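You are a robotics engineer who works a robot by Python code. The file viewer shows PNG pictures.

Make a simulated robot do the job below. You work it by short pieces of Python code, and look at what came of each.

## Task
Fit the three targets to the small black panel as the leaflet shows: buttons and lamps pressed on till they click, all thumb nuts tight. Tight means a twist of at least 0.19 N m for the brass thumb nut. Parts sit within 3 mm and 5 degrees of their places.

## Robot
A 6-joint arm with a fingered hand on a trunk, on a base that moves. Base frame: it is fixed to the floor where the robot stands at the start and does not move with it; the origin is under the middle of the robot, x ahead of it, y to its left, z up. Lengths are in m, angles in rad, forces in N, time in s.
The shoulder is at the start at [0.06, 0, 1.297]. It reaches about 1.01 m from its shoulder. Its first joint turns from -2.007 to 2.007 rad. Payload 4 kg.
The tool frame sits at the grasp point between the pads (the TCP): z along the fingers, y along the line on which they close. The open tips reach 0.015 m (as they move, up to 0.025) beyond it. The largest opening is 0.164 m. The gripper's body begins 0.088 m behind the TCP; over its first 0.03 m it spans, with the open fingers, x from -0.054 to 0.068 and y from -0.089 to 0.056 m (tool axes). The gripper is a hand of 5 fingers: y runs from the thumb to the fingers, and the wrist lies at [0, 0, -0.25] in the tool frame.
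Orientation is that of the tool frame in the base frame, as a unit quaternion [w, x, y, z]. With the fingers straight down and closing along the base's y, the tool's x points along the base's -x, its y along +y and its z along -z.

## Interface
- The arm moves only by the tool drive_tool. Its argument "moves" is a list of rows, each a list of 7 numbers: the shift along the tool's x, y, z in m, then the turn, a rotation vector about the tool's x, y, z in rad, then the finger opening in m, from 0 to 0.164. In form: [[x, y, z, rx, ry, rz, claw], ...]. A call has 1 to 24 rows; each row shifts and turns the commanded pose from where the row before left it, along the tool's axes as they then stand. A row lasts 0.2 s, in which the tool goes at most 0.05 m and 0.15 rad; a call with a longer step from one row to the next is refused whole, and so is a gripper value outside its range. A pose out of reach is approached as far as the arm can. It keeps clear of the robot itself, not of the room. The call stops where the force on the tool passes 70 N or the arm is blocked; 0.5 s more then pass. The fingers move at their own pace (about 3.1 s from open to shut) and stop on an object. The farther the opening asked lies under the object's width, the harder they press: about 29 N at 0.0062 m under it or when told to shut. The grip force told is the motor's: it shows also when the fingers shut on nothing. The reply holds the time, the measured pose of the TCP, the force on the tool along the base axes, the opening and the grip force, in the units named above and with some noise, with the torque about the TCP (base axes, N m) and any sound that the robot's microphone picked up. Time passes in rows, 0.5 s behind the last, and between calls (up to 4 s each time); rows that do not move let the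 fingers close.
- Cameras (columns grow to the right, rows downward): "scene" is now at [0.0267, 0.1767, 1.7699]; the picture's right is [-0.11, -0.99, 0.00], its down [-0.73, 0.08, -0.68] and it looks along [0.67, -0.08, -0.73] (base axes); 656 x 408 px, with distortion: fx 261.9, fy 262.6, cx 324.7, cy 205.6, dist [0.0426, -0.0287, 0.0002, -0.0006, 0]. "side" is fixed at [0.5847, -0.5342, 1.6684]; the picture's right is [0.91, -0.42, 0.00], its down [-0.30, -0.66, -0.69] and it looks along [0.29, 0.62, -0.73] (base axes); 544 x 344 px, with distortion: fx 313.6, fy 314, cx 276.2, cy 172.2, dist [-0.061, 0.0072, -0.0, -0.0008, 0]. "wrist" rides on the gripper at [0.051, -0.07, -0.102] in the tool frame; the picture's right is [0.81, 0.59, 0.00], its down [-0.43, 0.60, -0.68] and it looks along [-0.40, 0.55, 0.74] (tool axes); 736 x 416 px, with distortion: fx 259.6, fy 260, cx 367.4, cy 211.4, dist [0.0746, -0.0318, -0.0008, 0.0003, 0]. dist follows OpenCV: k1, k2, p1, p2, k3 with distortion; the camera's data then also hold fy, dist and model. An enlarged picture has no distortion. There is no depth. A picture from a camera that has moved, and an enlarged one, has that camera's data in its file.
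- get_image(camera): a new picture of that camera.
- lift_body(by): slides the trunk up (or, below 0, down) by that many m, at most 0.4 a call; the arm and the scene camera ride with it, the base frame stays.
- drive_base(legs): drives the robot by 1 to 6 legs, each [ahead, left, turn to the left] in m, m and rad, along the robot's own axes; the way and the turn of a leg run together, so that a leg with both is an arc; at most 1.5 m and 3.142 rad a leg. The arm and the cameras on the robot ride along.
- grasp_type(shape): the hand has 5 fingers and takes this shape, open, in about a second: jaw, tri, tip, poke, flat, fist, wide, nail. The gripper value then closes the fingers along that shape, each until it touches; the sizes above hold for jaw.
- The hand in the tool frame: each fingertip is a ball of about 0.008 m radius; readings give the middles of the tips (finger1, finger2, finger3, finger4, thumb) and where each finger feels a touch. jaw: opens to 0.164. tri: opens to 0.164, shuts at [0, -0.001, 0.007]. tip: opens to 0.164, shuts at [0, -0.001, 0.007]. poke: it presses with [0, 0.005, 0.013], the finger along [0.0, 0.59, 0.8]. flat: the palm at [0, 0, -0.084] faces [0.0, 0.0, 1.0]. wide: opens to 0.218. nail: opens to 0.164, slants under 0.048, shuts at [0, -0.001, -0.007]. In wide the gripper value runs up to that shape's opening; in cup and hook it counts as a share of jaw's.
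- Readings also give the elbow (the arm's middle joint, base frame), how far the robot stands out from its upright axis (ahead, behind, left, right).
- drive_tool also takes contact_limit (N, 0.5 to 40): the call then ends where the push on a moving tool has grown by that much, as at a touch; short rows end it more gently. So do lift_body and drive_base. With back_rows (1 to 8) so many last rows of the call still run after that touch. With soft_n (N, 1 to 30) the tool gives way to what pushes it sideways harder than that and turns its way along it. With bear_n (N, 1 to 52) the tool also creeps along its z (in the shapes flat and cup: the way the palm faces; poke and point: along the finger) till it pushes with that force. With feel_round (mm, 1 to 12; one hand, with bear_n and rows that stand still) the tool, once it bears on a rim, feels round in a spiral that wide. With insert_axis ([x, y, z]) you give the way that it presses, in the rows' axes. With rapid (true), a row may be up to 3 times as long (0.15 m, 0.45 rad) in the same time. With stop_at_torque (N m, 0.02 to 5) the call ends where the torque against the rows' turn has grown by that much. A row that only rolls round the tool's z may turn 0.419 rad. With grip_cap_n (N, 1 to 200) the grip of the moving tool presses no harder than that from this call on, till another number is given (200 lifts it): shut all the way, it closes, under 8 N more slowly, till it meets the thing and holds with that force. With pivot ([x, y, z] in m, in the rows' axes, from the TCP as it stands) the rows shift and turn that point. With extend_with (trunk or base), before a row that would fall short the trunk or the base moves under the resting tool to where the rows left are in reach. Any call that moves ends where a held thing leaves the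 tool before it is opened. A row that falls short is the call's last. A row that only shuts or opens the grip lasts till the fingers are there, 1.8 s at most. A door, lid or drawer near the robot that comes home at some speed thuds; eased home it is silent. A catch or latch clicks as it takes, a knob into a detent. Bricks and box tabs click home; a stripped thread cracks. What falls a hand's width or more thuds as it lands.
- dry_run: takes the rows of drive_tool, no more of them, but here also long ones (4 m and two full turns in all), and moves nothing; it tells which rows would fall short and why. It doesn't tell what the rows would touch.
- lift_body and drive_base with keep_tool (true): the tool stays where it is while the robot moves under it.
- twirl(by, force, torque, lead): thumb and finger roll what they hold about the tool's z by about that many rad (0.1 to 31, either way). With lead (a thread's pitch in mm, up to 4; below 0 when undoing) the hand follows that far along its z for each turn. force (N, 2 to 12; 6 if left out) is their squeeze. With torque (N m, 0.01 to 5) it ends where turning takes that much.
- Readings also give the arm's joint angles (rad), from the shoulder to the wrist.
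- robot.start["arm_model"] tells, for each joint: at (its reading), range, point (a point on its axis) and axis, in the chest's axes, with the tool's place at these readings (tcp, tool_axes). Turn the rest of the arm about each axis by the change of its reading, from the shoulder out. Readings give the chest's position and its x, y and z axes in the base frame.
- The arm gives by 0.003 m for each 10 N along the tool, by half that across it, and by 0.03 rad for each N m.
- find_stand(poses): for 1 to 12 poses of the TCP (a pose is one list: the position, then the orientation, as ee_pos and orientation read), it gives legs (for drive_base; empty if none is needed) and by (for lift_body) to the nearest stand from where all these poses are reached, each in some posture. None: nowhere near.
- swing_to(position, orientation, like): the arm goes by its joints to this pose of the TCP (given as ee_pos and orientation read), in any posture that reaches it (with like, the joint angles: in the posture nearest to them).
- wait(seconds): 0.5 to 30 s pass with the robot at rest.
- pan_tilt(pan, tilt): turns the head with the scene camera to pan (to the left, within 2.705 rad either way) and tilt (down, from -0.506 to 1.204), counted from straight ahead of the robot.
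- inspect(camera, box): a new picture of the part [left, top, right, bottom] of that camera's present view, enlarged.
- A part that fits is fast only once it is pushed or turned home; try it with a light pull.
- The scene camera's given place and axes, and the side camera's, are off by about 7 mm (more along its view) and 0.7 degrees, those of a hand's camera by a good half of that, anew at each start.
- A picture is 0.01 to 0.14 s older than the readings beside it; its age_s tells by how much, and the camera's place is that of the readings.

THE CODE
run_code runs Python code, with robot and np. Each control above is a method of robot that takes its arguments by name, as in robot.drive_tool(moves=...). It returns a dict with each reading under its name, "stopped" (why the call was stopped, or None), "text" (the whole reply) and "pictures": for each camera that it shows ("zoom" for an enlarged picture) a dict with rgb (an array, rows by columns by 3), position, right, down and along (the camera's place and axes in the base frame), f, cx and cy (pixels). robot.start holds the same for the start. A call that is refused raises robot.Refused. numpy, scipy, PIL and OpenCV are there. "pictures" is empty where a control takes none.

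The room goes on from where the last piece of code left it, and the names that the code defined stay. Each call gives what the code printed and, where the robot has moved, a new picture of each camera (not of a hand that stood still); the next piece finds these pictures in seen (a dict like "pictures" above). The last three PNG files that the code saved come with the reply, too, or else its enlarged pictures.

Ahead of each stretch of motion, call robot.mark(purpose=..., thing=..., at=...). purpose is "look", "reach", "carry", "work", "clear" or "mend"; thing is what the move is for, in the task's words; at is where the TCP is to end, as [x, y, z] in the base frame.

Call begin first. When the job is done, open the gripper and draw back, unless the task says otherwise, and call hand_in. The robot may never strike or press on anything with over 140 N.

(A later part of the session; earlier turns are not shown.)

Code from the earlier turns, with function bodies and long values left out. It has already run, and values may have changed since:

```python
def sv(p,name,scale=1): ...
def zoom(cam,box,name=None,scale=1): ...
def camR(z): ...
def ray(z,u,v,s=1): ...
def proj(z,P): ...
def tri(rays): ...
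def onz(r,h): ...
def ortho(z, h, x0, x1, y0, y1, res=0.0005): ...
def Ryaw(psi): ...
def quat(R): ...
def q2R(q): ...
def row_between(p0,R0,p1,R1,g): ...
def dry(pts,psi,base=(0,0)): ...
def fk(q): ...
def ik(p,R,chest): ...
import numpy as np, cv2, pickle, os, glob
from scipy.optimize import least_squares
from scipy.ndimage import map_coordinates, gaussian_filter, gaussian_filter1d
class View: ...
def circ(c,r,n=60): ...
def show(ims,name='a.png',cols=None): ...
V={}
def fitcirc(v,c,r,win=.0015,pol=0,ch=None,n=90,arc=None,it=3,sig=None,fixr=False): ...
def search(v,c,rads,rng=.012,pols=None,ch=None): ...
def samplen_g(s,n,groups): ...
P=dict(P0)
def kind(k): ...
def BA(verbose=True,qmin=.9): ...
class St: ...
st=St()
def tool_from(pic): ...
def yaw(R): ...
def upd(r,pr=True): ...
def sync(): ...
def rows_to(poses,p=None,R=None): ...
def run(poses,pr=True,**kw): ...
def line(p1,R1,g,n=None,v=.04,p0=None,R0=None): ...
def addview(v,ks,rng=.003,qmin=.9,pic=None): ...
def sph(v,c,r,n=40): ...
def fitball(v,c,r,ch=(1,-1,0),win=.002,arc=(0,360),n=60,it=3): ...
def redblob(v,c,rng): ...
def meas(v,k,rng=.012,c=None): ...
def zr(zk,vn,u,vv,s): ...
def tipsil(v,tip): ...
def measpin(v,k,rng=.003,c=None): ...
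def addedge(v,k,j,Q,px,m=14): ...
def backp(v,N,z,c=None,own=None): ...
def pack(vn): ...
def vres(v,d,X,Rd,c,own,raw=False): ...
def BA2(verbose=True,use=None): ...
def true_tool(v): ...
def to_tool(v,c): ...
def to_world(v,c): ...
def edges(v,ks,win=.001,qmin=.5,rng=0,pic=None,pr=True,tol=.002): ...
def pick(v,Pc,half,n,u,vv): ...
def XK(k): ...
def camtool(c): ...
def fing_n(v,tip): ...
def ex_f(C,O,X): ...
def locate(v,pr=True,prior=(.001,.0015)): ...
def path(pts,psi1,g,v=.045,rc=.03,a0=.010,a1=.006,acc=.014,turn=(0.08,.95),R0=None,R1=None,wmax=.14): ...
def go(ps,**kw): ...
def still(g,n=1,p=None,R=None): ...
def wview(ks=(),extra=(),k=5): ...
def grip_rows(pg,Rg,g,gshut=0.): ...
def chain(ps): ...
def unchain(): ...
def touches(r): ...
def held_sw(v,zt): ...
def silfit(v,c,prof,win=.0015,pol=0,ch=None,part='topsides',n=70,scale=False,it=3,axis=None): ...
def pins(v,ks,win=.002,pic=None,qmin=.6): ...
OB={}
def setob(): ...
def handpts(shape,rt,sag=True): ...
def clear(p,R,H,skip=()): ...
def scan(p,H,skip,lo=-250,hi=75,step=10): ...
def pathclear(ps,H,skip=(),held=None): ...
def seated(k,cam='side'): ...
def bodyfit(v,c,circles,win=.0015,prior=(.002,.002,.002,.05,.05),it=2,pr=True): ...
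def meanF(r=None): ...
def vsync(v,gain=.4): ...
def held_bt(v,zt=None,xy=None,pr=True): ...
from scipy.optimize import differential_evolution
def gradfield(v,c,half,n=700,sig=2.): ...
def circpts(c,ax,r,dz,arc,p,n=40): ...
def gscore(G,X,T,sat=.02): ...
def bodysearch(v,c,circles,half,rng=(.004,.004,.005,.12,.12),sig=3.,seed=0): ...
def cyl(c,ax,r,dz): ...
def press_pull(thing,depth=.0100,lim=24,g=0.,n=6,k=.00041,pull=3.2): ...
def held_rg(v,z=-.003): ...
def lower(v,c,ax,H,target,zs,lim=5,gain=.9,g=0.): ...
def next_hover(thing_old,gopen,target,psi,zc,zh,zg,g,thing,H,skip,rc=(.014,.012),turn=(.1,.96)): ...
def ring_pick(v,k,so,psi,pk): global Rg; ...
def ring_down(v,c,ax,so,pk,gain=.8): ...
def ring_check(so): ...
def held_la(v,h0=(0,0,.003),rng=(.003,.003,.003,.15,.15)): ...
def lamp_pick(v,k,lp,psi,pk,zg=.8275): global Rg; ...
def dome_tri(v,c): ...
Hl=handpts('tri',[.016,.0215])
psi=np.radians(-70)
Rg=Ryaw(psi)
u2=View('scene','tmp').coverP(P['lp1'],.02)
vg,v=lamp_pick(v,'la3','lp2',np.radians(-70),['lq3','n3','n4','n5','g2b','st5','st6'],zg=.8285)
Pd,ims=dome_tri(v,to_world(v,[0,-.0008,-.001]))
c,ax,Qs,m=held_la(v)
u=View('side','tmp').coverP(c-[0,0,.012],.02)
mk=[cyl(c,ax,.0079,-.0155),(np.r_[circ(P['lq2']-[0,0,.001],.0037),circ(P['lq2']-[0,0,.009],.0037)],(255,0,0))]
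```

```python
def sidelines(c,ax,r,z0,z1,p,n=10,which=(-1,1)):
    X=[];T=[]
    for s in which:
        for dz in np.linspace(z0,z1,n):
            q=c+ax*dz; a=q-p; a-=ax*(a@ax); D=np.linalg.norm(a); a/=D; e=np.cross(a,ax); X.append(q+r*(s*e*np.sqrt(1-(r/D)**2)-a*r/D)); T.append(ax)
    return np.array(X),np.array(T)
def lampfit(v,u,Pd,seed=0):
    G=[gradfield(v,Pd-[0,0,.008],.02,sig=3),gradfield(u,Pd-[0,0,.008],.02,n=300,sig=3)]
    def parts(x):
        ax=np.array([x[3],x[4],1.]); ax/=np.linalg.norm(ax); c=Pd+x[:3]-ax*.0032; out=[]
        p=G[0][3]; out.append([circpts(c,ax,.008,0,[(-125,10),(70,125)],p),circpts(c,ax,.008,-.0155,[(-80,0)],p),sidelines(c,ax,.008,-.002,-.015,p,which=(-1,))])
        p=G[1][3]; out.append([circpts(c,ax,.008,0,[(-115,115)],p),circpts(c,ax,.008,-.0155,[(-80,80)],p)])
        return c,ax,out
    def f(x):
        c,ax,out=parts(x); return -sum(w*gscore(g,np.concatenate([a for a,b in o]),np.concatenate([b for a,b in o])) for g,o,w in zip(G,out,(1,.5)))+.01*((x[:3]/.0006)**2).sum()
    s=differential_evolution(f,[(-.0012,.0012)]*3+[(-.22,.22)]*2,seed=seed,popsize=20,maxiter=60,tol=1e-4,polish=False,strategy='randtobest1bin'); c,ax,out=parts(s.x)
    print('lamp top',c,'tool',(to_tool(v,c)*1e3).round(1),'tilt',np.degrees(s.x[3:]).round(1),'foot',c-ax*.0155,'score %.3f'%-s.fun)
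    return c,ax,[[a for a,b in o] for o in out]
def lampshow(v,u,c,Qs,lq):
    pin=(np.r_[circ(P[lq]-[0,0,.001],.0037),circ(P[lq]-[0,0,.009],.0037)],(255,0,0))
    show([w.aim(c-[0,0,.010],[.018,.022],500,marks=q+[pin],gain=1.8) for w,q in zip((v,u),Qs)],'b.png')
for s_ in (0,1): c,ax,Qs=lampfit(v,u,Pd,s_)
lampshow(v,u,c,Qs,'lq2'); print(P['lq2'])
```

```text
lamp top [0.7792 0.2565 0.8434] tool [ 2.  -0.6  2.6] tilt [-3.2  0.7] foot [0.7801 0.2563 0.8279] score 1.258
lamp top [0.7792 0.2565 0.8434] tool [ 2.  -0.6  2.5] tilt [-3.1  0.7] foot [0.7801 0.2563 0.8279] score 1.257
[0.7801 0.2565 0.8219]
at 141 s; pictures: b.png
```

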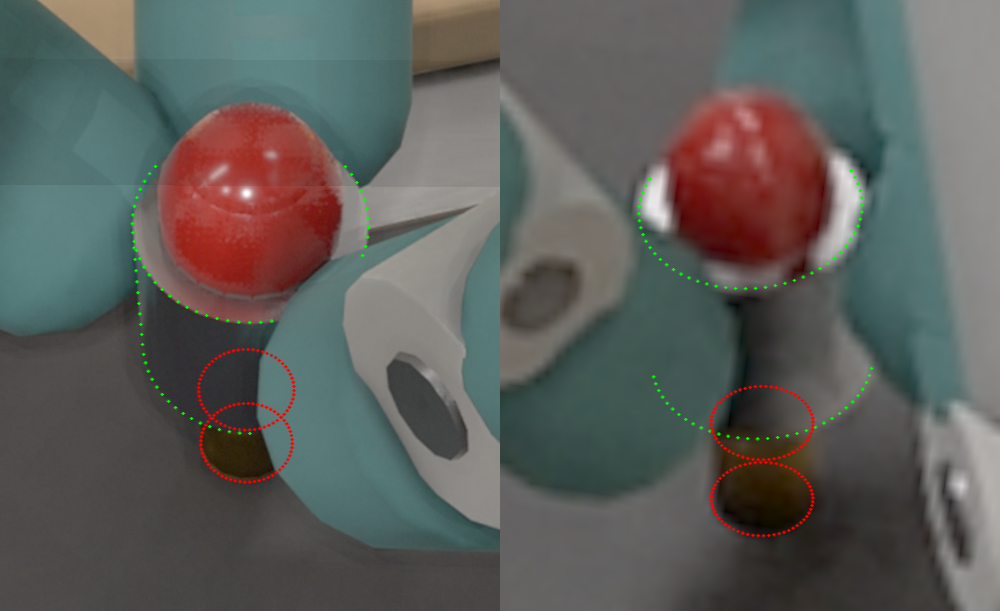

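```python
def lamp_down(v,c,ax,lq,pk,pn=()):
    hd=to_tool(v,c+ax*.0032); drop=(c-ax*.0155)[2]-.8128
    r=lower(v,c,ax,.012,P[lq],list(np.r_[.002,.0045,np.linspace(.007,drop,5),drop+.0015,drop+.003]),lim=5,gain=.9); snap='snap' in r['text']
    v=wview(pk+list(pn),[(st.p-[0,0,.003],.013)],k=6)
    pins(v,pk); edges(v,pn,rng=.003,qmin=.7); locate(v); print('cmd',st.cp)
    Pd,ims=dome_tri(v,to_world(v,hd)); show(ims[:2],'b.png'); print('foot z',Pd[2]-.0187,'snap',snap)
    return v,Pd,snap
v,Pd,snap=lamp_down(v,c,ax,'lq2',['lq3'],['n3','n4'])
```

```text
shift [0.2324 0.2284 0.    ]
t 143.2 p [0.7805 0.2561 0.832 ] yaw -70.1 tilt [0.8 3.3] ee-p [-0.3 -1.4 -1.2] F [0.7, -2.6, 0.1] T [0.01, 0.02, -0.03] gap 0.0132 gf 12.2 | touch: [-, [0.005, 0.0073, 0.0059], [-0.0027, 0.007, 0.0065], -, [0.0003, -0.0075, 0.0067]] ; joints allow a turn about the tool's z of: [3.142, -2.793] ; heard: snap ; stopped in row 9: the force on the tool changed by as much as was asked; the commanded pose now lies on the row's line, as far along as the tool got
lq3 [ 0.5  0.3 -0.1] q 0.92 dr 0.03 | 
n3 0 [0.1 0.8] 3.30 0.74 | n4 0 [0.1 0.9] 3.31 0.73 | 
locate w45 [0.7803 0.2555 0.832 ] yaw -70.11 tilt [1.3 3. ] own [-0.3 -0.4 -0.1 -0.3 -0.5 -0.7] sd [0.26 0.41 0.34] rms 0.09
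cmd [0.7807 0.255  0.8278]
wrist [ 0.7482 -0.3801  0.6439] r 6.11 q 0.62 True
side [ 1.4338 -0.5067 -0.1525] r 5.91 q 0.98 True
scene [-6.0244 11.0731 -4.089 ] r 4.35 q 0.65 False
dome [0.7803 0.2567 0.8325] [0.0377 0.0377] tool [ 1.0825  0.3882 -0.5146]
foot z 0.8137699128028767 snap True
at 143 s; pictures: scene, wrist, side, b.png
```

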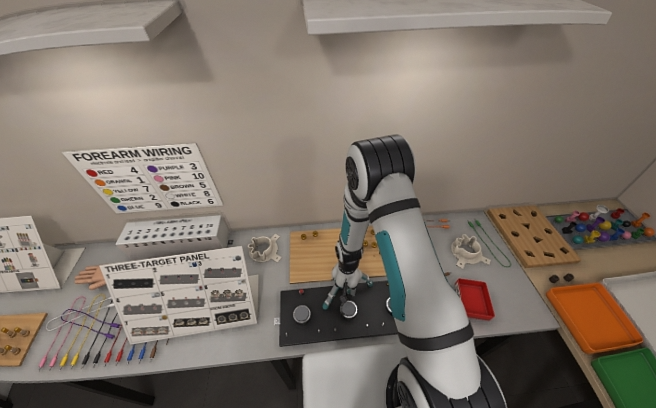

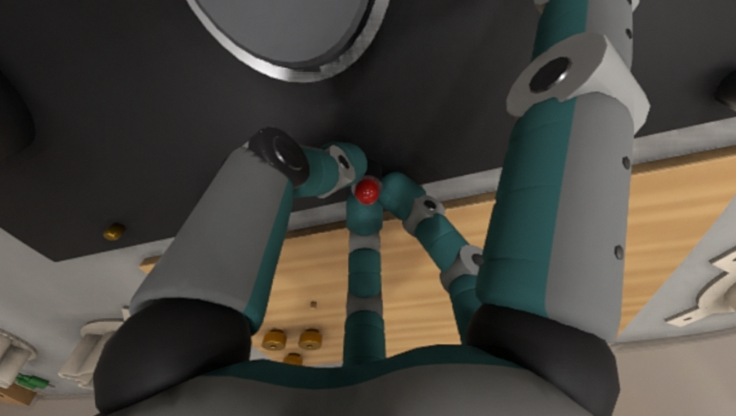

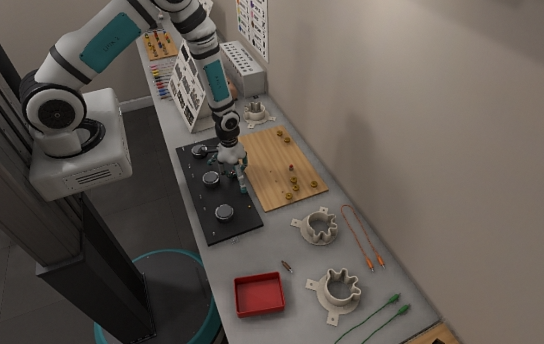

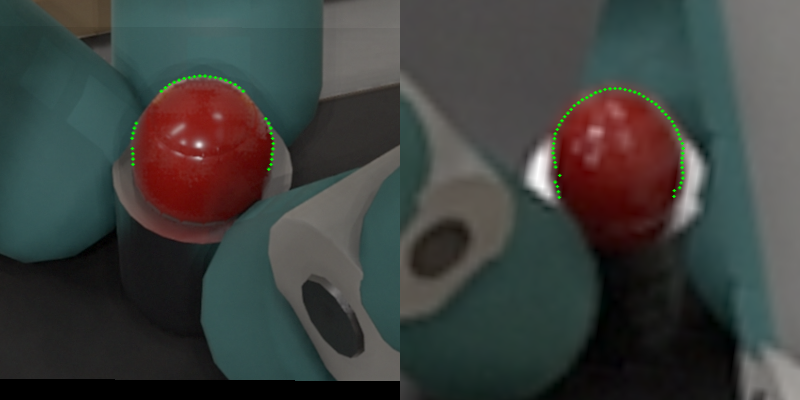

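```python
vsync(v); robot.mark(purpose='work',thing='lamp',at=st.cp.tolist())
r=go(still(0.,3,p=st.cp+[0,0,.0012])); Fz=meanF()[2]
OB['ila2']=(*P['lp2'][:2],.008,.838)
if Fz<-1.2:
    psi=np.radians(-70); Rg=Ryaw(psi)
    next_hover('lamp',.027,P['la2'],psi,.872,.856,.828,.027,'lamp',handpts('tri',[.0215],sag=False),['ila2','lp2'])
    v=wview(['la2','n3','n4','n5','n6','n2','g2a','g2b'],[(P['la2']-[0,0,.008],.016)],k=5)
    edges(v,['n2','n3','n4','n5','n6','g2a','g2b'],rng=.003,qmin=.7,pic='a.png'); locate(v); print('cmd',st.cp)
    m=meas(v,'la2',.002); print(m['c']-P['la2'],m['r'],m['q']); print(clear(np.r_[P['la2'][:2],.828],Rg,Hl,['la2']))
    u=View('side','tmp').coverP(P['lp2'],.02); u2=View('scene','tmp').coverP(P['lp2'],.02)
    show([v.aim(P['la2']-[0,0,.007],.04,400,gain=1.3)]+[w.aim(P['lp2'],.022,400,gain=1.8) for w in (u,u2)],'b.png')
```

```text
t 144.0 p [0.7806 0.2562 0.8324] yaw -70.1 tilt [0.2 3.2] ee-p [-0.4 -1.3 -1.2] F [0.7, -2.7, -3.6] T [-0.02, 0.03, -0.03] gap 0.0132 gf 12.0 | mean force: [1.4, -1.01, -2.82] ; touch: [-, [0.005, 0.0067, 0.0059], [-0.002, 0.007, 0.0061], -, [0.0003, -0.0074, 0.0061]] ; joints allow a turn about the tool's z of: [3.142, -2.793]
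t 146.3 p [0.7803 0.2559 0.8324] yaw -70.1 tilt [0.9 3.6] ee-p [-0.3 -1.3 -1.3] F [-0.9, 0.2, 0.1] T [0.01, -0.01, 0.01] gap 0.0265 gf 0.1 | mean force: [0.47, -0.41, 0.07] ; joints allow a turn about the tool's z of: [3.142, -2.793]
9 (np.float64(10.9), 'la2')
t 148.6 p [0.9891 0.1975 0.8553] yaw -69.9 tilt [-0.9  1.1] ee-p [-0.7 -1.4 -0.5] F [0.4, -0.3, -0.3] T [0.0, 0.0, 0.02] gap 0.0265 gf 0.0 | joints allow a turn about the tool's z of: [3.316, -2.618]
n4 0 [-0.3  0.3] 3.35 1.00 | n5 0 [-0.3  0.1] 3.36 0.83 | g2a 0 [-0.   0.2] 3.87 1.00 | 
locate w46 [0.9896 0.1969 0.8551] yaw -70.00 tilt [-0.4  1.5] own [ 0.5 -0.5 -0.2  0.4 -0.4 -1.3] sd [0.21 0.25 0.36] rms 0.11
cmd [0.9894 0.1972 0.856 ]
[-0.0004  0.0002 -0.0003] [np.float64(0.00633221783342055)] 0.8166666666666667
(np.float64(0.010501874742186786), 'n4')
at 149 s; pictures: scene, wrist, side, a.png, b.png
```

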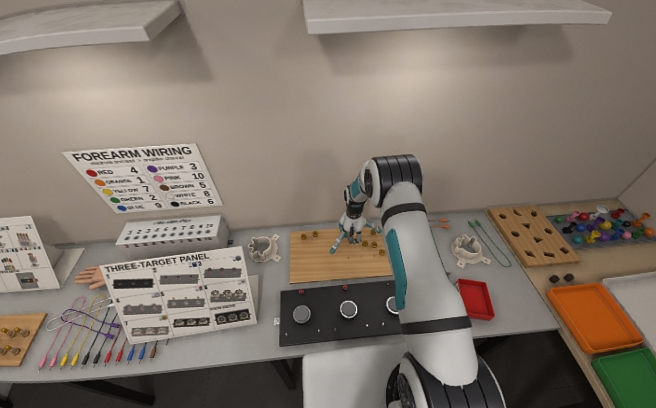

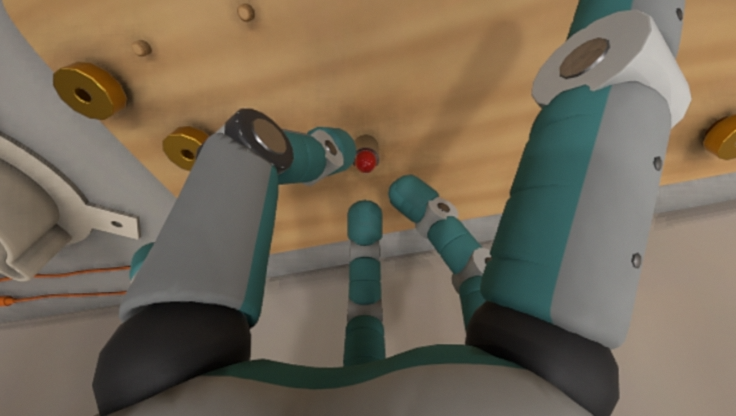

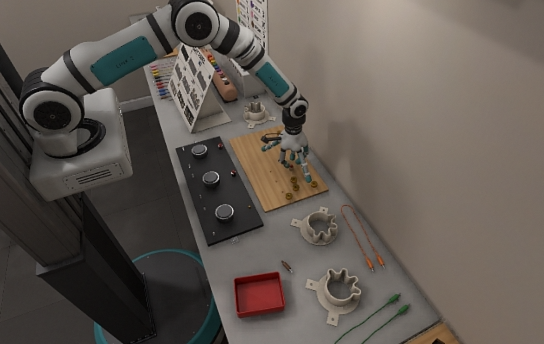

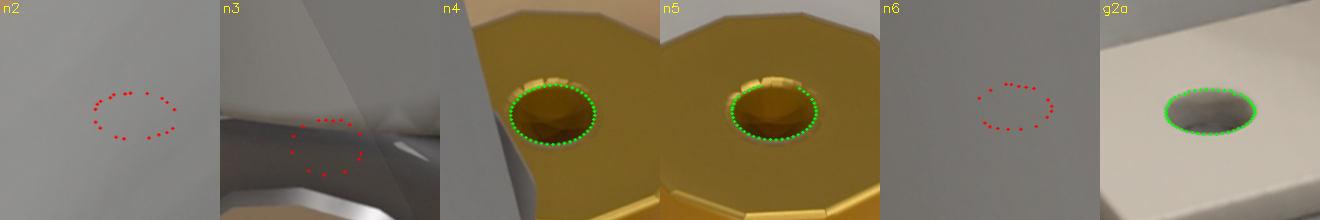

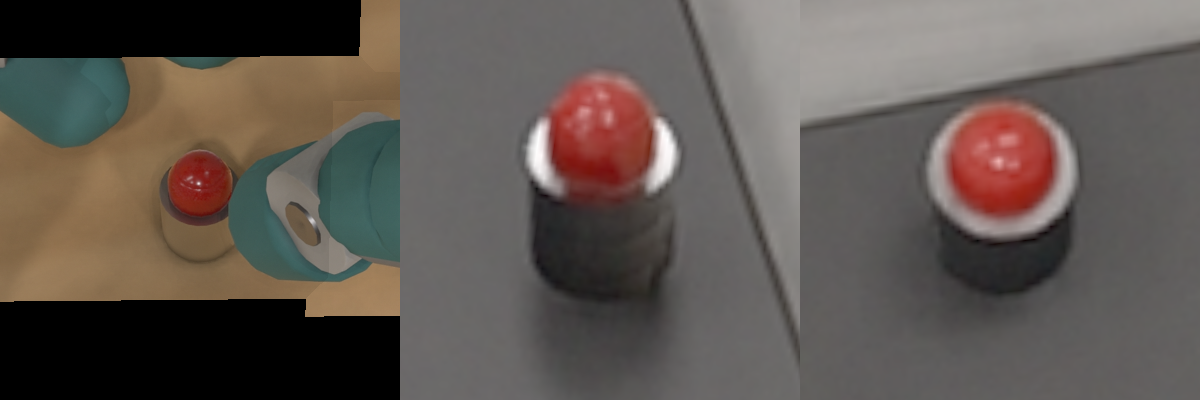

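```python
vg,v=lamp_pick(v,'la2','lp3',np.radians(-70),['n3','n4','n5','g2a','g2b','g3a'],zg=.828)
edges(v,['n3','n4','n5','g2a','g2b','g3a'],rng=.003,qmin=.7,pic='a.png'); locate(v); print('cmd',st.cp)
Pd,ims=dome_tri(v,to_world(v,[0.001,-.0008,-.001]))
u=View('side','tmp').coverP(Pd-[0,0,.012],.02)
c,ax,Qs=lampfit(v,u,Pd); lampshow(v,u,c,Qs,'lq3'); print(P['lq3'])
```

```text
t 150.6 p [0.9893 0.1969 0.8295] yaw -70.1 tilt [0.7 2.6] ee-p [ 0.6  0.3 -1.6] F [-0.8, -0.6, 0.8] T [-0.02, -0.06, 0.0] gap 0.0105 gf 8.4 | mean force: [-0.04, 0.0, 0.27] ; touch: [-, [0.0064, 0.0058, 0.0072], [-0.0043, 0.0053, 0.0069], -, [-0.0006, -0.0083, 0.0072]] ; joints allow a turn about the tool's z of: [3.316, -2.618]
[[0.1093, -0.0358, -0.0068], [0.0083, 0.0114, 0.0074], [-0.0083, 0.0109, 0.0067], [-0.1124, -0.0364, -0.0098], [0.0, -0.0145, 0.0065]]
13 (np.float64(3.2), 'lp3')
t 153.5 p [0.7764 0.0908 0.8462] yaw -70.0 tilt [-7.4 -7.3] ee-p [ 0.5  1.1 -0.6] F [0.1, -0.7, -0.2] T [-0.01, -0.02, 0.04] gap 0.0098 gf 8.1 | touch: [-, [0.0062, 0.0059, 0.0065], [-0.004, 0.0064, 0.0067], -, [0.0001, -0.0086, 0.0067]] ; joints allow a turn about the tool's z of: [3.665, -2.443]
n4 0 [-2.3 -0.8] 3.25 0.78 | n5 0 [-1.9 -0.6] 3.28 0.80 | g2a 0 [-1.7 -0.3] 3.81 0.97 | g2b 0 [-1.2 -0.5] 3.86 0.99 | g3a 0 [-0.1 -1.5] 3.81 0.93 | 
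locate w48 [0.777  0.0918 0.8467] yaw -70.07 tilt [-6.2 -4.7] own [ 0.5  0.8  0.5  2.6 -1.3 -1.2] sd [0.25 0.21 0.22] rms 0.08
cmd [0.7779 0.0915 0.8455]
wrist [-0.1688  0.1369 -0.1795] r 6.11 q 0.68 True
side [ 0.8638 -0.3778 -0.0913] r 5.73 q 1.00 True
scene [-1.3138  0.859  -0.8751] r 5.41 q 0.67 False
dome [0.7767 0.0925 0.8468] [0.3179 0.3179] tool [ 0.7787 -0.0395 -0.0348]
lamp top [0.7767 0.0922 0.8434] tool [ 0.5 -0.1  3.4] tilt [-1.3  1.9] foot [0.777  0.0917 0.8279] score 1.222
[0.7779 0.0915 0.8219]
at 154 s; pictures: scene, wrist, side, a.png, b.png
```

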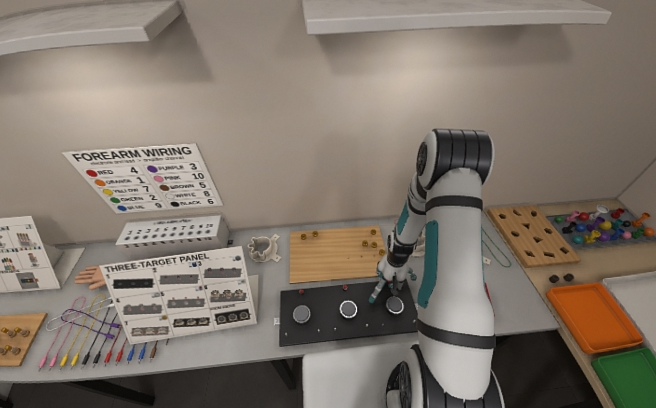

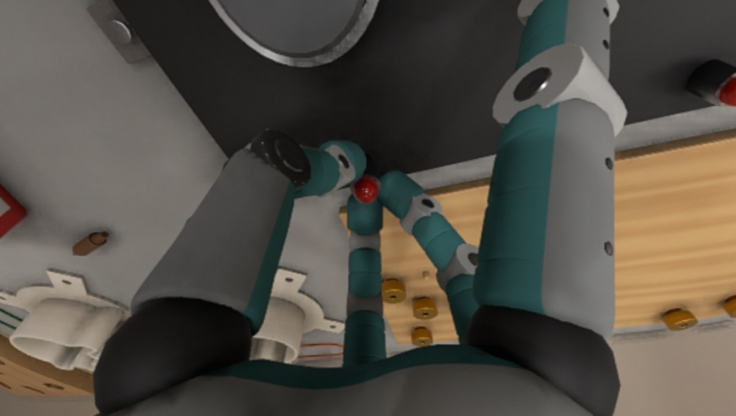

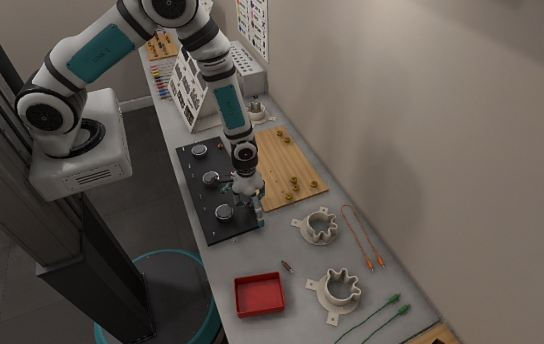

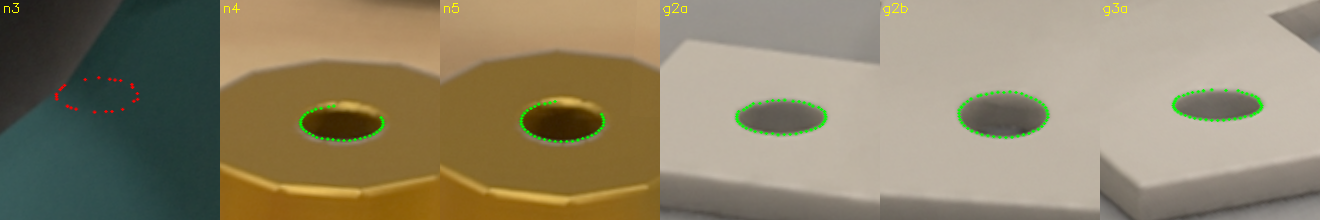

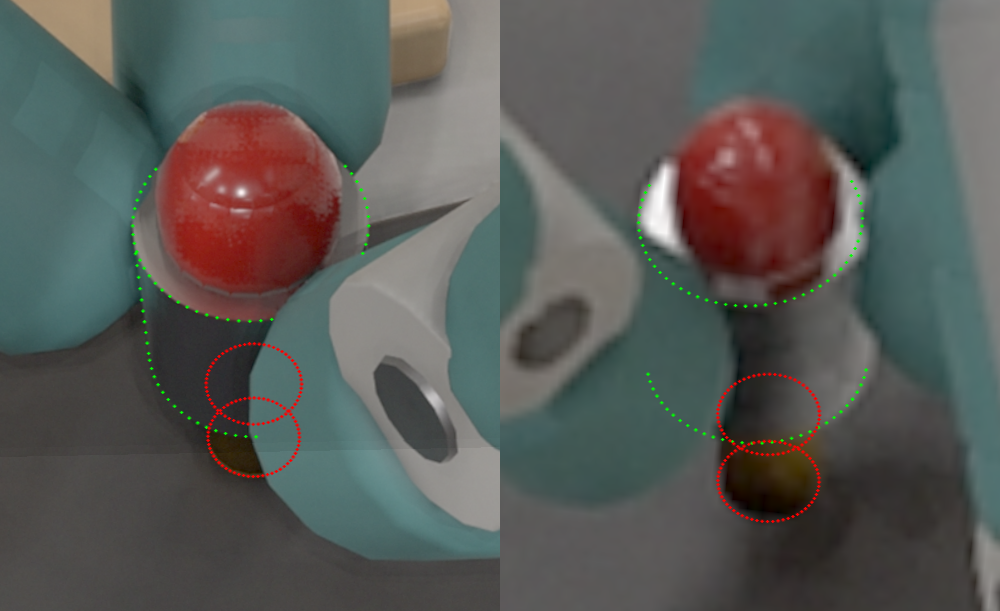

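```python
c=c+[.0004,0,0]
v,Pd,snap=lamp_down(v,c,ax,'lq3',[],['n4','n5','g2a','g2b','g3a'])
```

```text
shift [ 0.5172 -0.2393  0.    ]
t 155.9 p [0.7775 0.091  0.8324] yaw -70.0 tilt [-5.8 -5.7] ee-p [-0.9 -0.2 -0.8] F [0.6, 1.7, 0.5] T [0.02, 0.02, -0.03] gap 0.0111 gf 10.3 | touch: [-, [0.0063, 0.0062, 0.007], [-0.0043, 0.0065, 0.0065], -, [-0.0002, -0.0076, 0.0076]] ; joints allow a turn about the tool's z of: [3.665, -2.443] ; heard: snap ; stopped in row 9: the force on the tool changed by as much as was asked; the commanded pose now lies on the row's line, as far along as the tool got

n4 0 [0.  0.2] 3.30 0.77 | n5 0 [-0.1  0.1] 3.32 0.81 | g2a 0 [ 0.4 -0.1] 3.84 0.94 | g2b 0 [-0.1 -0.2] 3.88 0.98 | g3a 0 [ 0.1 -1.1] 3.77 0.97 | 
locate w49 [0.7782 0.0909 0.8321] yaw -70.10 tilt [-6.2 -5.2] own [ 0.8 -0.  -0.2  0.5  0.4 -1. ] sd [0.24 0.2  0.2 ] rms 0.08
cmd [0.7775 0.0916 0.8287]
wrist [-0.0487 -0.0812 -0.0368] r 6.19 q 0.62 True
side [-0.2435  0.3091  0.1751] r 5.97 q 0.95 True
scene [-1.507   0.44   -0.8361] r 5.45 q 0.70 False
dome [0.7778 0.0915 0.8324] [0.0565 0.0565] tool [ 0.6552 -0.1473 -0.2698]
foot z 0.8136937529787347 snap True
at 156 s; pictures: scene, wrist, side, b.png
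```

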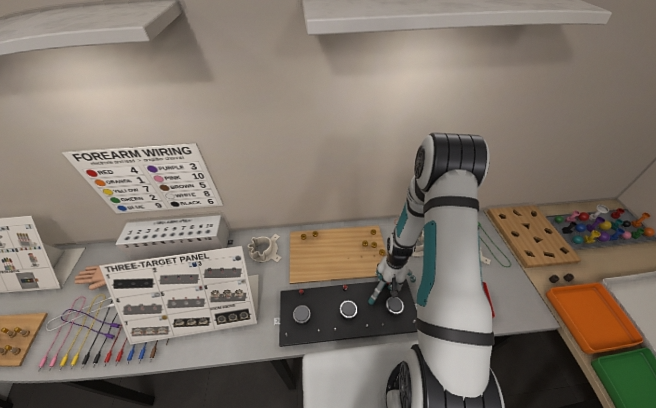

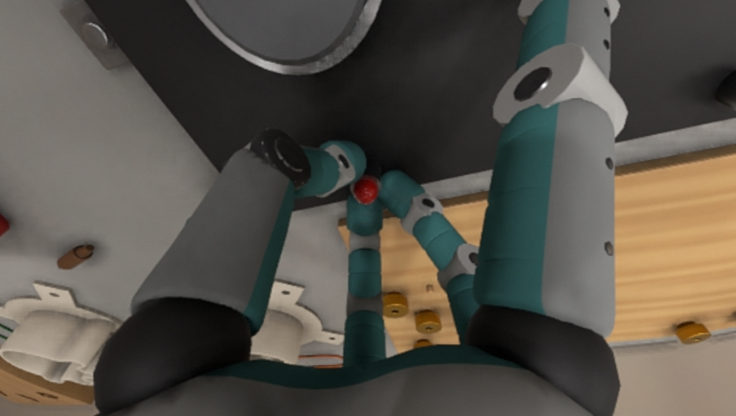

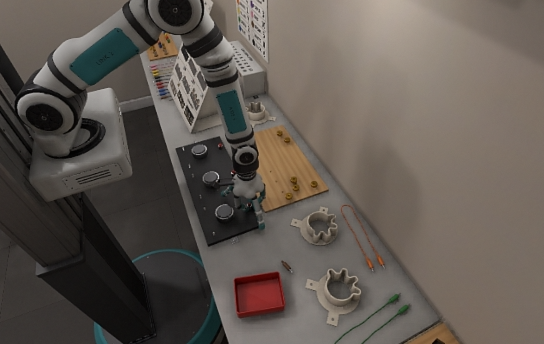

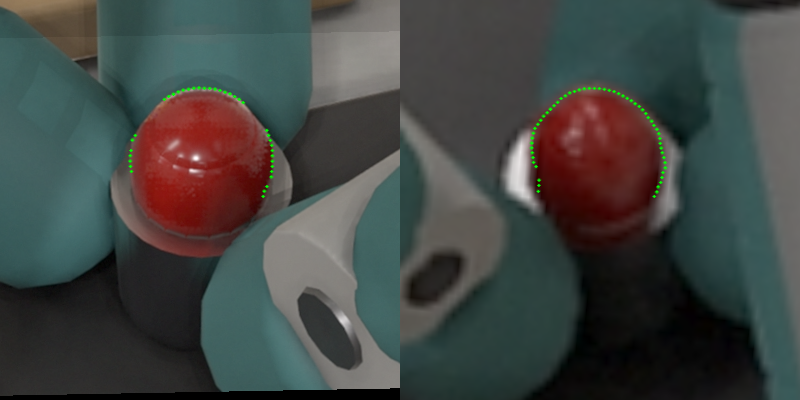

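```python
vsync(v); robot.mark(purpose='work',thing='lamp',at=st.cp.tolist())
r=go(still(0.,3,p=st.cp+[0,0,.0012])); OB['ila3']=(*P['lp3'][:2],.008,.838)
GH={'1':('g1b','g1a'),'2':('g2a','g2b'),'3':('g3a','g3b')}   # (left hole, right hole) seen with the ears toward the robot
def gframe(a,b,d=.053):
    m=(a+b)/2; y=(a-b); L=np.linalg.norm(y[:2]); y=np.r_[y[:2]/L,0]; x=np.cross(y,[0,0,1.]); return m+x*d,np.arctan2(x[1],x[0]),L
GF={}
for i,(a,b) in GH.items(): GF[i]=gframe(P[a],P[b]); print(i,GF[i],np.degrees(GF[i][1]))
for i,(a,b) in {'1':('st1','st2'),'2':('st3','st4'),'3':('st5','st6')}.items():
    f=gframe(P[a],P[b],0); e=np.array([np.cos(f[1]),np.sin(f[1]),0]); print('panel',i,f,np.degrees(f[1]),'d',(P['so'+i]-f[0])@e,np.cross(e,P['so'+i]-f[0])[2])
def gortho(w,i,z,half=.08,n=480):
    c,a,_=GF[i]; t=np.linspace(half,-half,n); X,Y=np.meshgrid(t,t,indexing='ij'); ca,sa=np.cos(a),np.sin(a)
    Pw=np.c_[c[0]+ca*X.ravel()-sa*Y.ravel(),c[1]+sa*X.ravel()+ca*Y.ravel(),np.full(n*n,z)]; return w.sample(Pw)[0].reshape(n,n,3)
zs=np.arange(.834,.852,.001); 
def em(im): g=gaussian_filter(im.mean(2),1); return g-gaussian_filter(g,5)
sc=[(em(gortho(V['sc0'],'2',z))*em(gortho(V['sd0'],'2',z))).mean() for z in zs]; zt=zs[np.argmax(sc)]; print(zt,np.round(sc,1))
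show([gortho(V['sc0'],'2',zt),gortho(V['sd0'],'2',zt),gortho(V['sc1'],'1',zt),gortho(V['sd0'],'3',zt),gortho(V['sc0'],'2',.803),gortho(V['sd0'],'2',.803),gortho(V['sc1'],'1',.803),gortho(V['sd0'],'3',.803)],'a.png',4)
```

```text
t 156.6 p [0.7771 0.091  0.8327] yaw -70.0 tilt [-6.2 -5.5] ee-p [-0.8 -0.2 -0.7] F [1.8, 1.2, -2.2] T [0.05, 0.0, -0.03] gap 0.0105 gf 12.4 | mean force: [1.53, 1.7, -2.39] ; touch: [-, [0.0061, 0.0061, 0.0067], [-0.0042, 0.0055, 0.0062], -, [0.0001, -0.0086, 0.007]] ; joints allow a turn about the tool's z of: [3.665, -2.443]
1 (array([1.0041, 0.5762, 0.8029]), np.float64(1.6486246211088076), np.float64(0.11020795505491682)) 94.45923279088912
2 (array([ 0.9527, -0.0736,  0.8029]), np.float64(-1.53185413581041), np.float64(0.11008389914486198)) -87.76877681159652
3 (array([ 0.8935, -0.2838,  0.8029]), np.float64(0.03812156718954713), np.float64(0.11012717446434914)) 2.184204908385446
panel 1 (array([0.6416, 0.4237, 0.8291]), np.float64(-0.014739304646426327), np.float64(0.11013086558184193)) -0.8444999491977927 d 0.05508036426280643 1.4981083895094821e-05
panel 2 (array([0.6392, 0.2585, 0.8291]), np.float64(-0.014465874562078825), np.float64(0.11011765464808784)) -0.8288335593727746 d 0.055037596100991015 -0.0001075906444093003
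panel 3 (array([0.6368, 0.0934, 0.8291]), np.float64(-0.013893040681427354), np.float64(0.11002142580460512)) -0.7960125956493447 d 0.05507816716972917 -2.3629893037216388e-05
0.844 [-0.7 -1.  -1.3 -1.7 -2.1 -2.4 -1.3  2.8 10.  17.3 18.3 11.1  0.8 -5.7 -5.2 -2.3 -0.7 -0.5 -0.7]
at 157 s; pictures: scene, wrist, side, a.png
```

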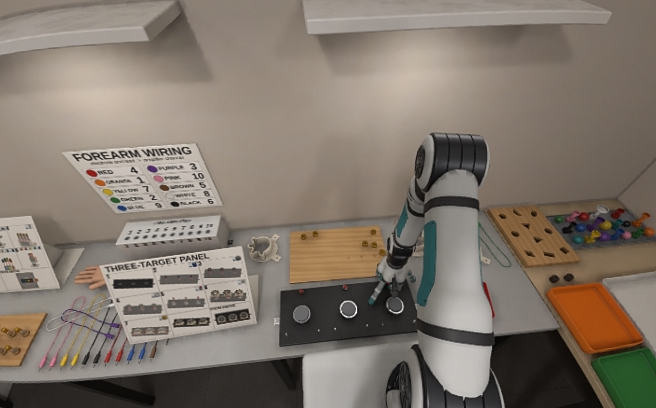

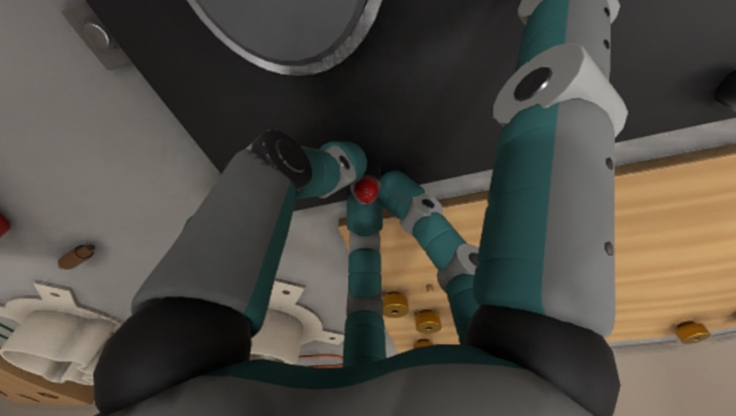

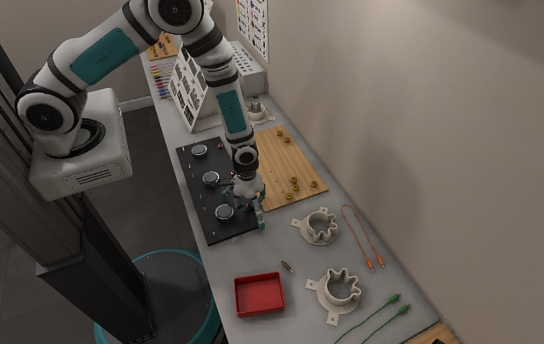

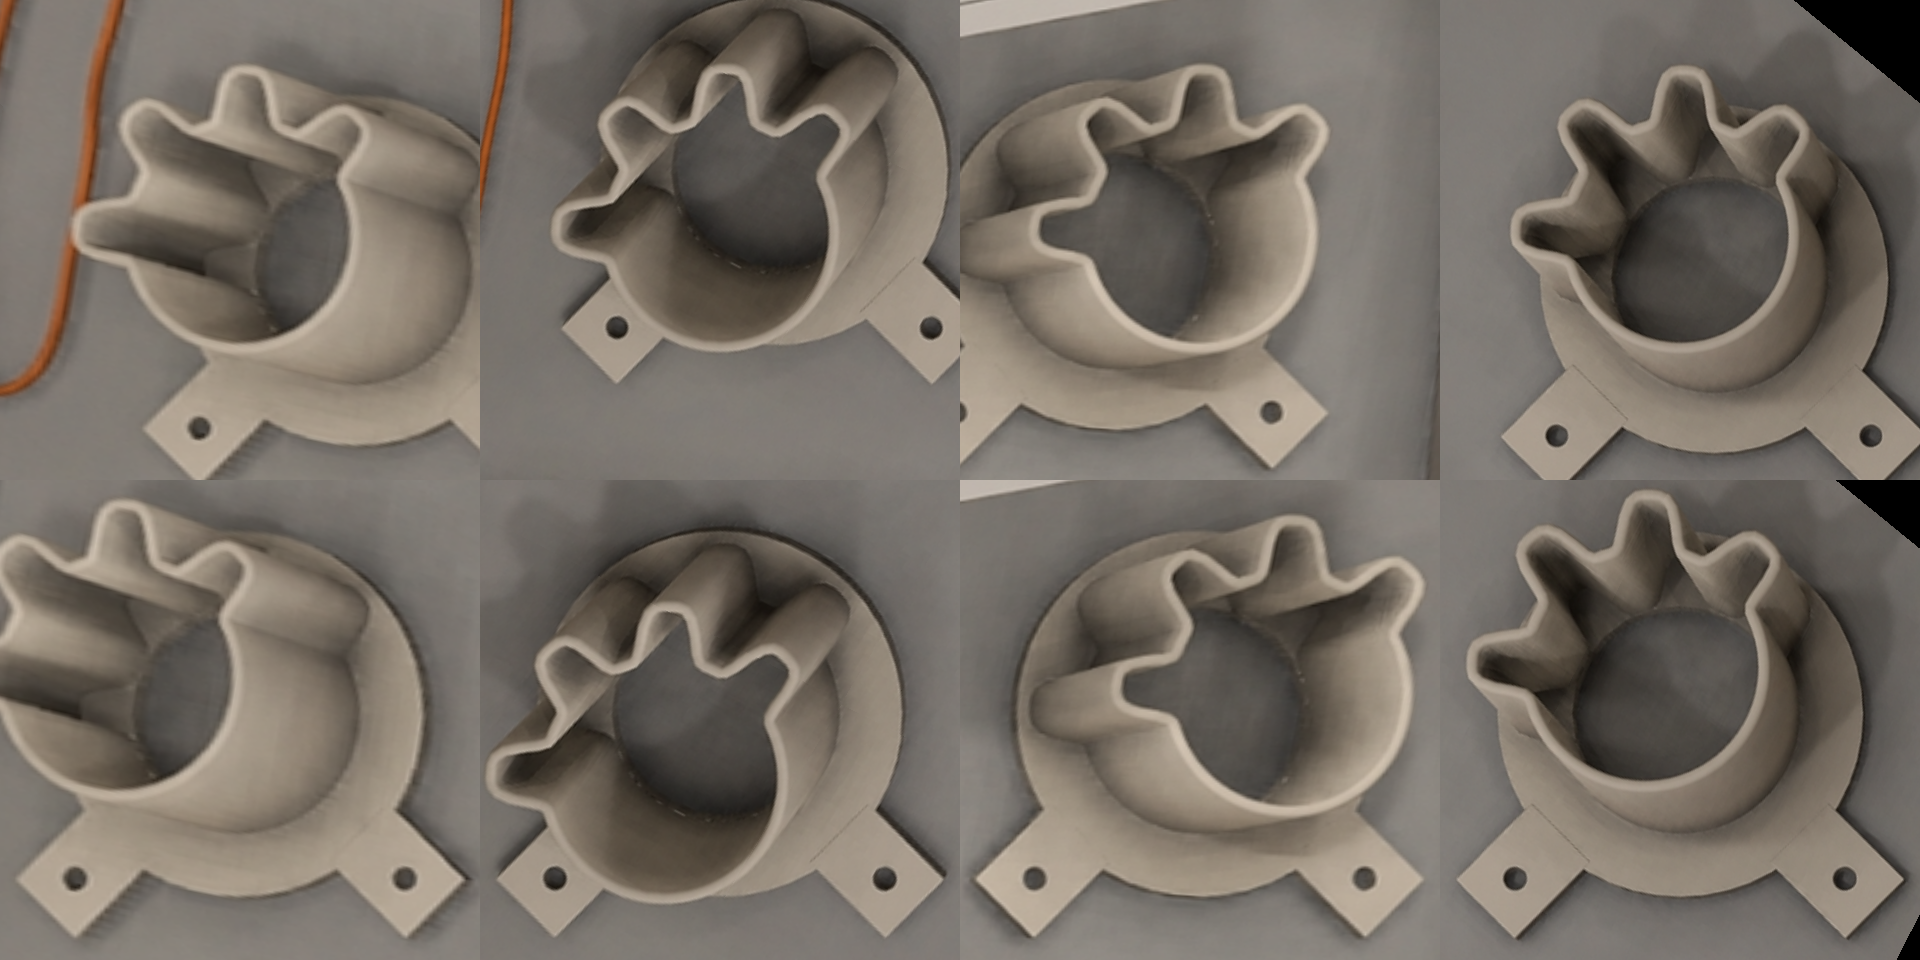

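```python
def gframe(a,b,d=.05507):
    m=(a+b)/2; y=(a-b); L=np.linalg.norm(y[:2]); y=np.r_[y[:2]/L,0]; x=np.cross(y,[0,0,1.]); return m+x*d,np.arctan2(x[1],x[0]),L
for i,(a,b) in GH.items(): GF[i]=gframe(P[a],P[b])
zs=np.arange(.842,.8455,.00025); sc=[(em(gortho(V['sc0'],'2',z))*em(gortho(V['sd0'],'2',z))).mean() for z in zs]; ZG=zs[np.argmax(sc)]; print(ZG)
n=800; half=.064
ims=[gortho(V[vn],i,ZG,half,n) for vn,i in [('sc0','2'),('sd0','2'),('sc1','1'),('sd0','3'),('sc2','1'),('sd0','1'),('sc0','1')]]
def ridge(im): g=np.log(im.mean(2)+10); return gaussian_filter(g,3)-gaussian_filter(g,14)
Rg_=np.median([ridge(i) for i in ims],0)
res=2*half/(n-1); th=np.radians(np.arange(0,360,1.)); rs=np.arange(.032,.060,.0001)
pol=map_coordinates(Rg_,[(half-np.outer(np.cos(th),rs))/res,(half-np.outer(np.sin(th),rs))/res],order=1)
rm=rs[pol.argmax(1)]; GP=np.c_[rm*np.cos(th),rm*np.sin(th)]
im=np.clip(np.median(ims,0),0,255).astype(np.uint8).copy()
for x,y in GP: cv2.circle(im,(int((half-y)/res),int((half-x)/res)),1,(0,255,0),-1)
show([im],'a.png'); print((rm[::5]*1e3).round(1))
w=View('side','tmp').cover([165,55,290,140],3); w2=View('scene','tmp').cover([190,215,300,300],3)
show([w.aim([1.0,.66,.83],[.22,.16],800),w2.ortho([.98,.66,.80],[.16,.2],res=.0005)[0]],'b.png')
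```

```text
0.8434999999999998
[55.5 52.  42.3 37.8 37.6 37.6 45.  54.  55.2 54.3 48.  39.3 37.3 37.6 37.8 40.4 50.8 54.5 54.6 51.8 42.1 37.7 37.5 37.6 37.6 37.6 37.5 37.5 37.5 37.4 37.4
 37.5 37.4 37.4 37.5 37.6 37.8 38.1 38.2 38.2 38.2 38.4 38.2 38.1 38.4 38.3 38.1 37.8 37.8 37.8 37.7 37.9 38.  38.2 38.  38.2 38.2 38.3 38.3 38.2 38.6 47.6
 54.5 55.1 54.9 47.4 38.5 37.6 38.2 42.2 51.8 55.1]
at 157 s; pictures: a.png, b.png
```

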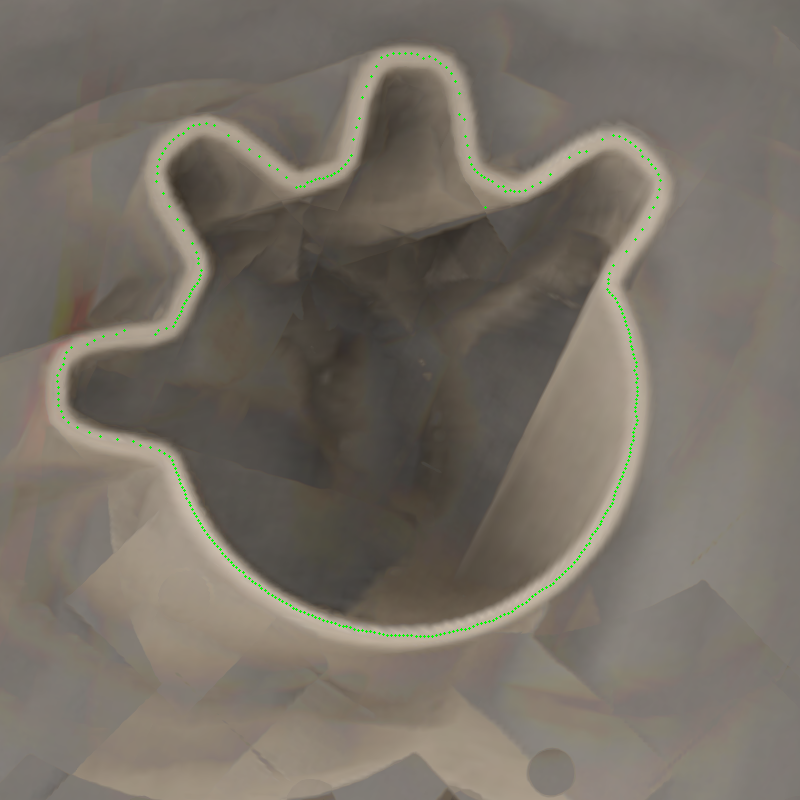

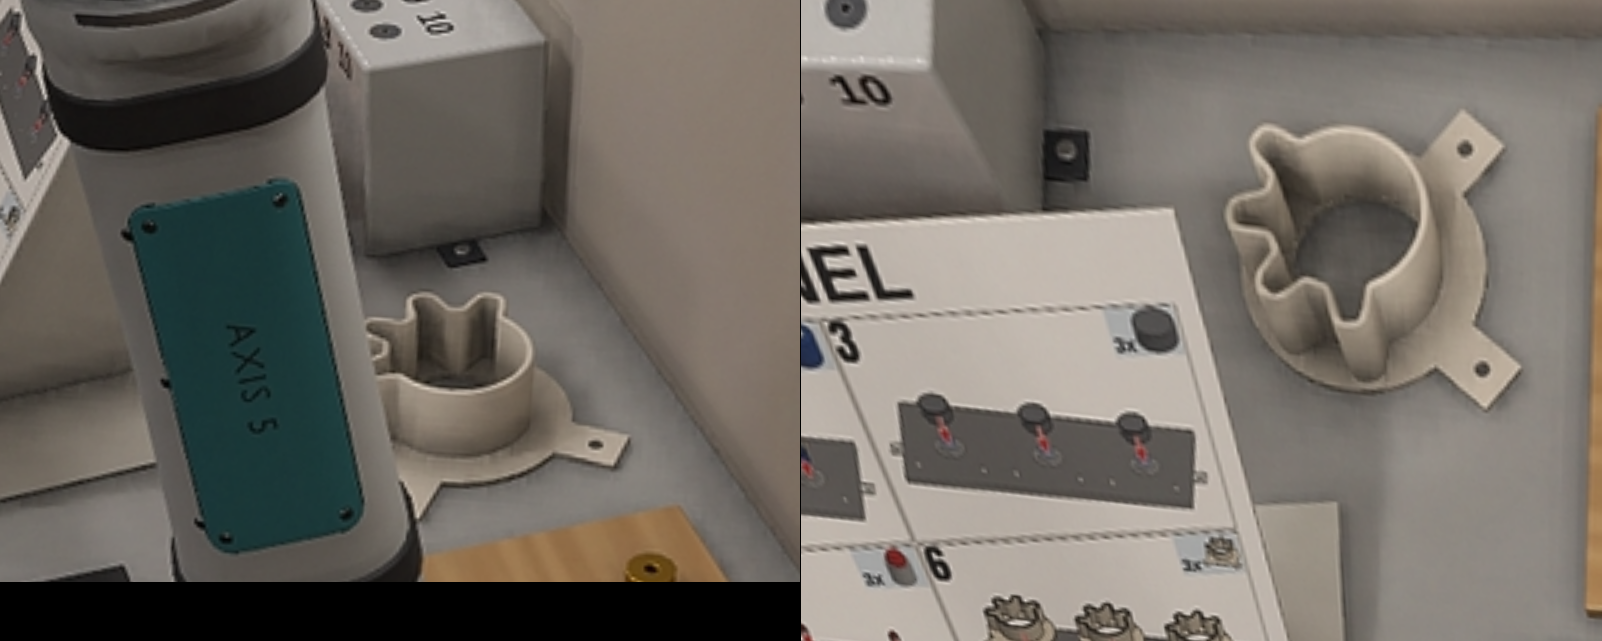

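```python
from scipy.ndimage import uniform_filter1d
rm2=rm.copy(); rm2[110:300]=np.mean(rm[110:300])+0*rm[110:300]
ft=least_squares(lambda x:np.linalg.norm(GP[108:298]-x[:2],axis=1)-x[2],[0,0,.038]).x; print('round part',ft*1e3)
GPc=np.c_[uniform_filter1d(GP[:,0],3,mode='wrap'),uniform_filter1d(GP[:,1],3,mode='wrap')]
s_=np.r_[0,np.cumsum(np.linalg.norm(np.diff(np.r_[GPc,GPc[:1]],axis=0),axis=1))]; t_=np.linspace(0,s_[-1],160,endpoint=False)
GR=np.c_[np.interp(t_,s_,np.r_[GPc[:,0],GPc[0,0]]),np.interp(t_,s_,np.r_[GPc[:,1],GPc[0,1]])]
def reach_r(s,az,rb=.0085):
    e=np.array([np.cos(az),np.sin(az)])
    for r in np.arange(.075,.03,-.0001):
        if np.linalg.norm(GP-(s+e*r),axis=1).min()<rb+.0018: return r
for a in (60,62,64,66,68): print(a,[round(reach_r(np.zeros(2),np.radians(a+d))*1e3,1) for d in (0,72,216)],round(reach_r(np.zeros(2),np.radians(a),.010)*1e3,1))
Hg=handpts('tri',[.048,.055]); 
for i in '23':
    c,a,_=GF[i]; print(i,clear(np.r_[c[:2],.840],Ryaw(a+np.radians(10)),Hg,['gd'+i]))
for i in '123': print('so',i,clear(np.r_[P['so'+i][:2],.8535],Ryaw(np.radians(9.2)),Hg,[]))
c,a,_=GF['2']; psi=a+np.radians(10); Rg=Ryaw(psi)
next_hover('lamp',.027,c,psi,.886,.870,.840,.093,'target (guard)',Hl,['ila3','lp3'])
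v=wview(['g2a','g2b','g3a','g3b'],[(np.r_[c[:2],.835],.06)],k=3)
edges(v,['g2a','g2b','g3a','g3b'],rng=.003,qmin=.7,pic='a.png'); locate(v); print('cmd',st.cp,st.r['fingertips'])
def gworld(c,a,pts,z): return np.c_[c[0]+np.cos(a)*pts[:,0]-np.sin(a)*pts[:,1],c[1]+np.sin(a)*pts[:,0]+np.cos(a)*pts[:,1],np.full(len(pts),z)]
show([v.aim(np.r_[c[:2],.84],[.08,.07],900,marks=[gworld(c,a,GR,ZG)])],'b.png')
```

```text
round part [-0.1073 -0.3931 37.7291]
60 [np.float64(53.3), np.float64(47.8), np.float64(48.5)] 56.1
62 [np.float64(50.3), np.float64(47.8), np.float64(48.7)] 53.2
64 [np.float64(48.5), np.float64(47.8), np.float64(48.6)] 51.4
66 [np.float64(51.3), np.float64(47.7), np.float64(48.5)] 53.5
68 [np.float64(53.6), np.float64(47.8), np.float64(48.5)] 56.0
2 (np.float64(0.035466373374252166), 'gd3')
3 (np.float64(0.07731521649849359), 'gd2')
so 1 (np.float64(0.0010043463544985951), 'ila1')
so 2 (np.float64(0.0010433519017541068), 'ila2')
so 3 (np.float64(0.0010305064355559893), 'ila3')
t 158.1 p [0.7777 0.0893 0.8345] yaw -70.1 tilt [-7.6 -4.3] ee-p [ 0.   0.9 -1.1] F [0.5, 0.4, 0.1] T [-0.02, 0.01, 0.02] gap 0.0272 gf 0.1 | mean force: [0.3, 0.78, -0.75] ; joints allow a turn about the tool's z of: [3.665, -2.443]
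10 (np.float64(4.0), 'gd2')
t 160.6 p [ 0.9512 -0.0759  0.8698] yaw -77.4 tilt [0.7 3.6] ee-p [ 0.5  0.4 -0.9] F [0.1, 0.6, -0.8] T [0.0, -0.02, 0.03] gap 0.0924 gf 0.2 | joints allow a turn about the tool's z of: [3.665, -2.269]
g2a 0 [-2.2 -0.7] 3.85 1.00 | g3a 0 [-1.5 -0.5] 3.85 1.00 | 
locate w50 [ 0.9528 -0.0752  0.8704] yaw -77.47 tilt [1.9 4.4] own [ 1.5  0.6  0.5  0.8 -1.2 -0.8] sd [0.35 0.33 0.2 ] rms 0.05
cmd [ 0.9528 -0.0757  0.87  ] [[0.1087, -0.035, -0.0068], [0.0321, 0.0441, 0.0073], [-0.0314, 0.0437, 0.007], [-0.1124, -0.0352, -0.0112], [-0.0002, -0.0545, 0.0064]]
at 161 s; pictures: scene, wrist, side, a.png, b.png
```

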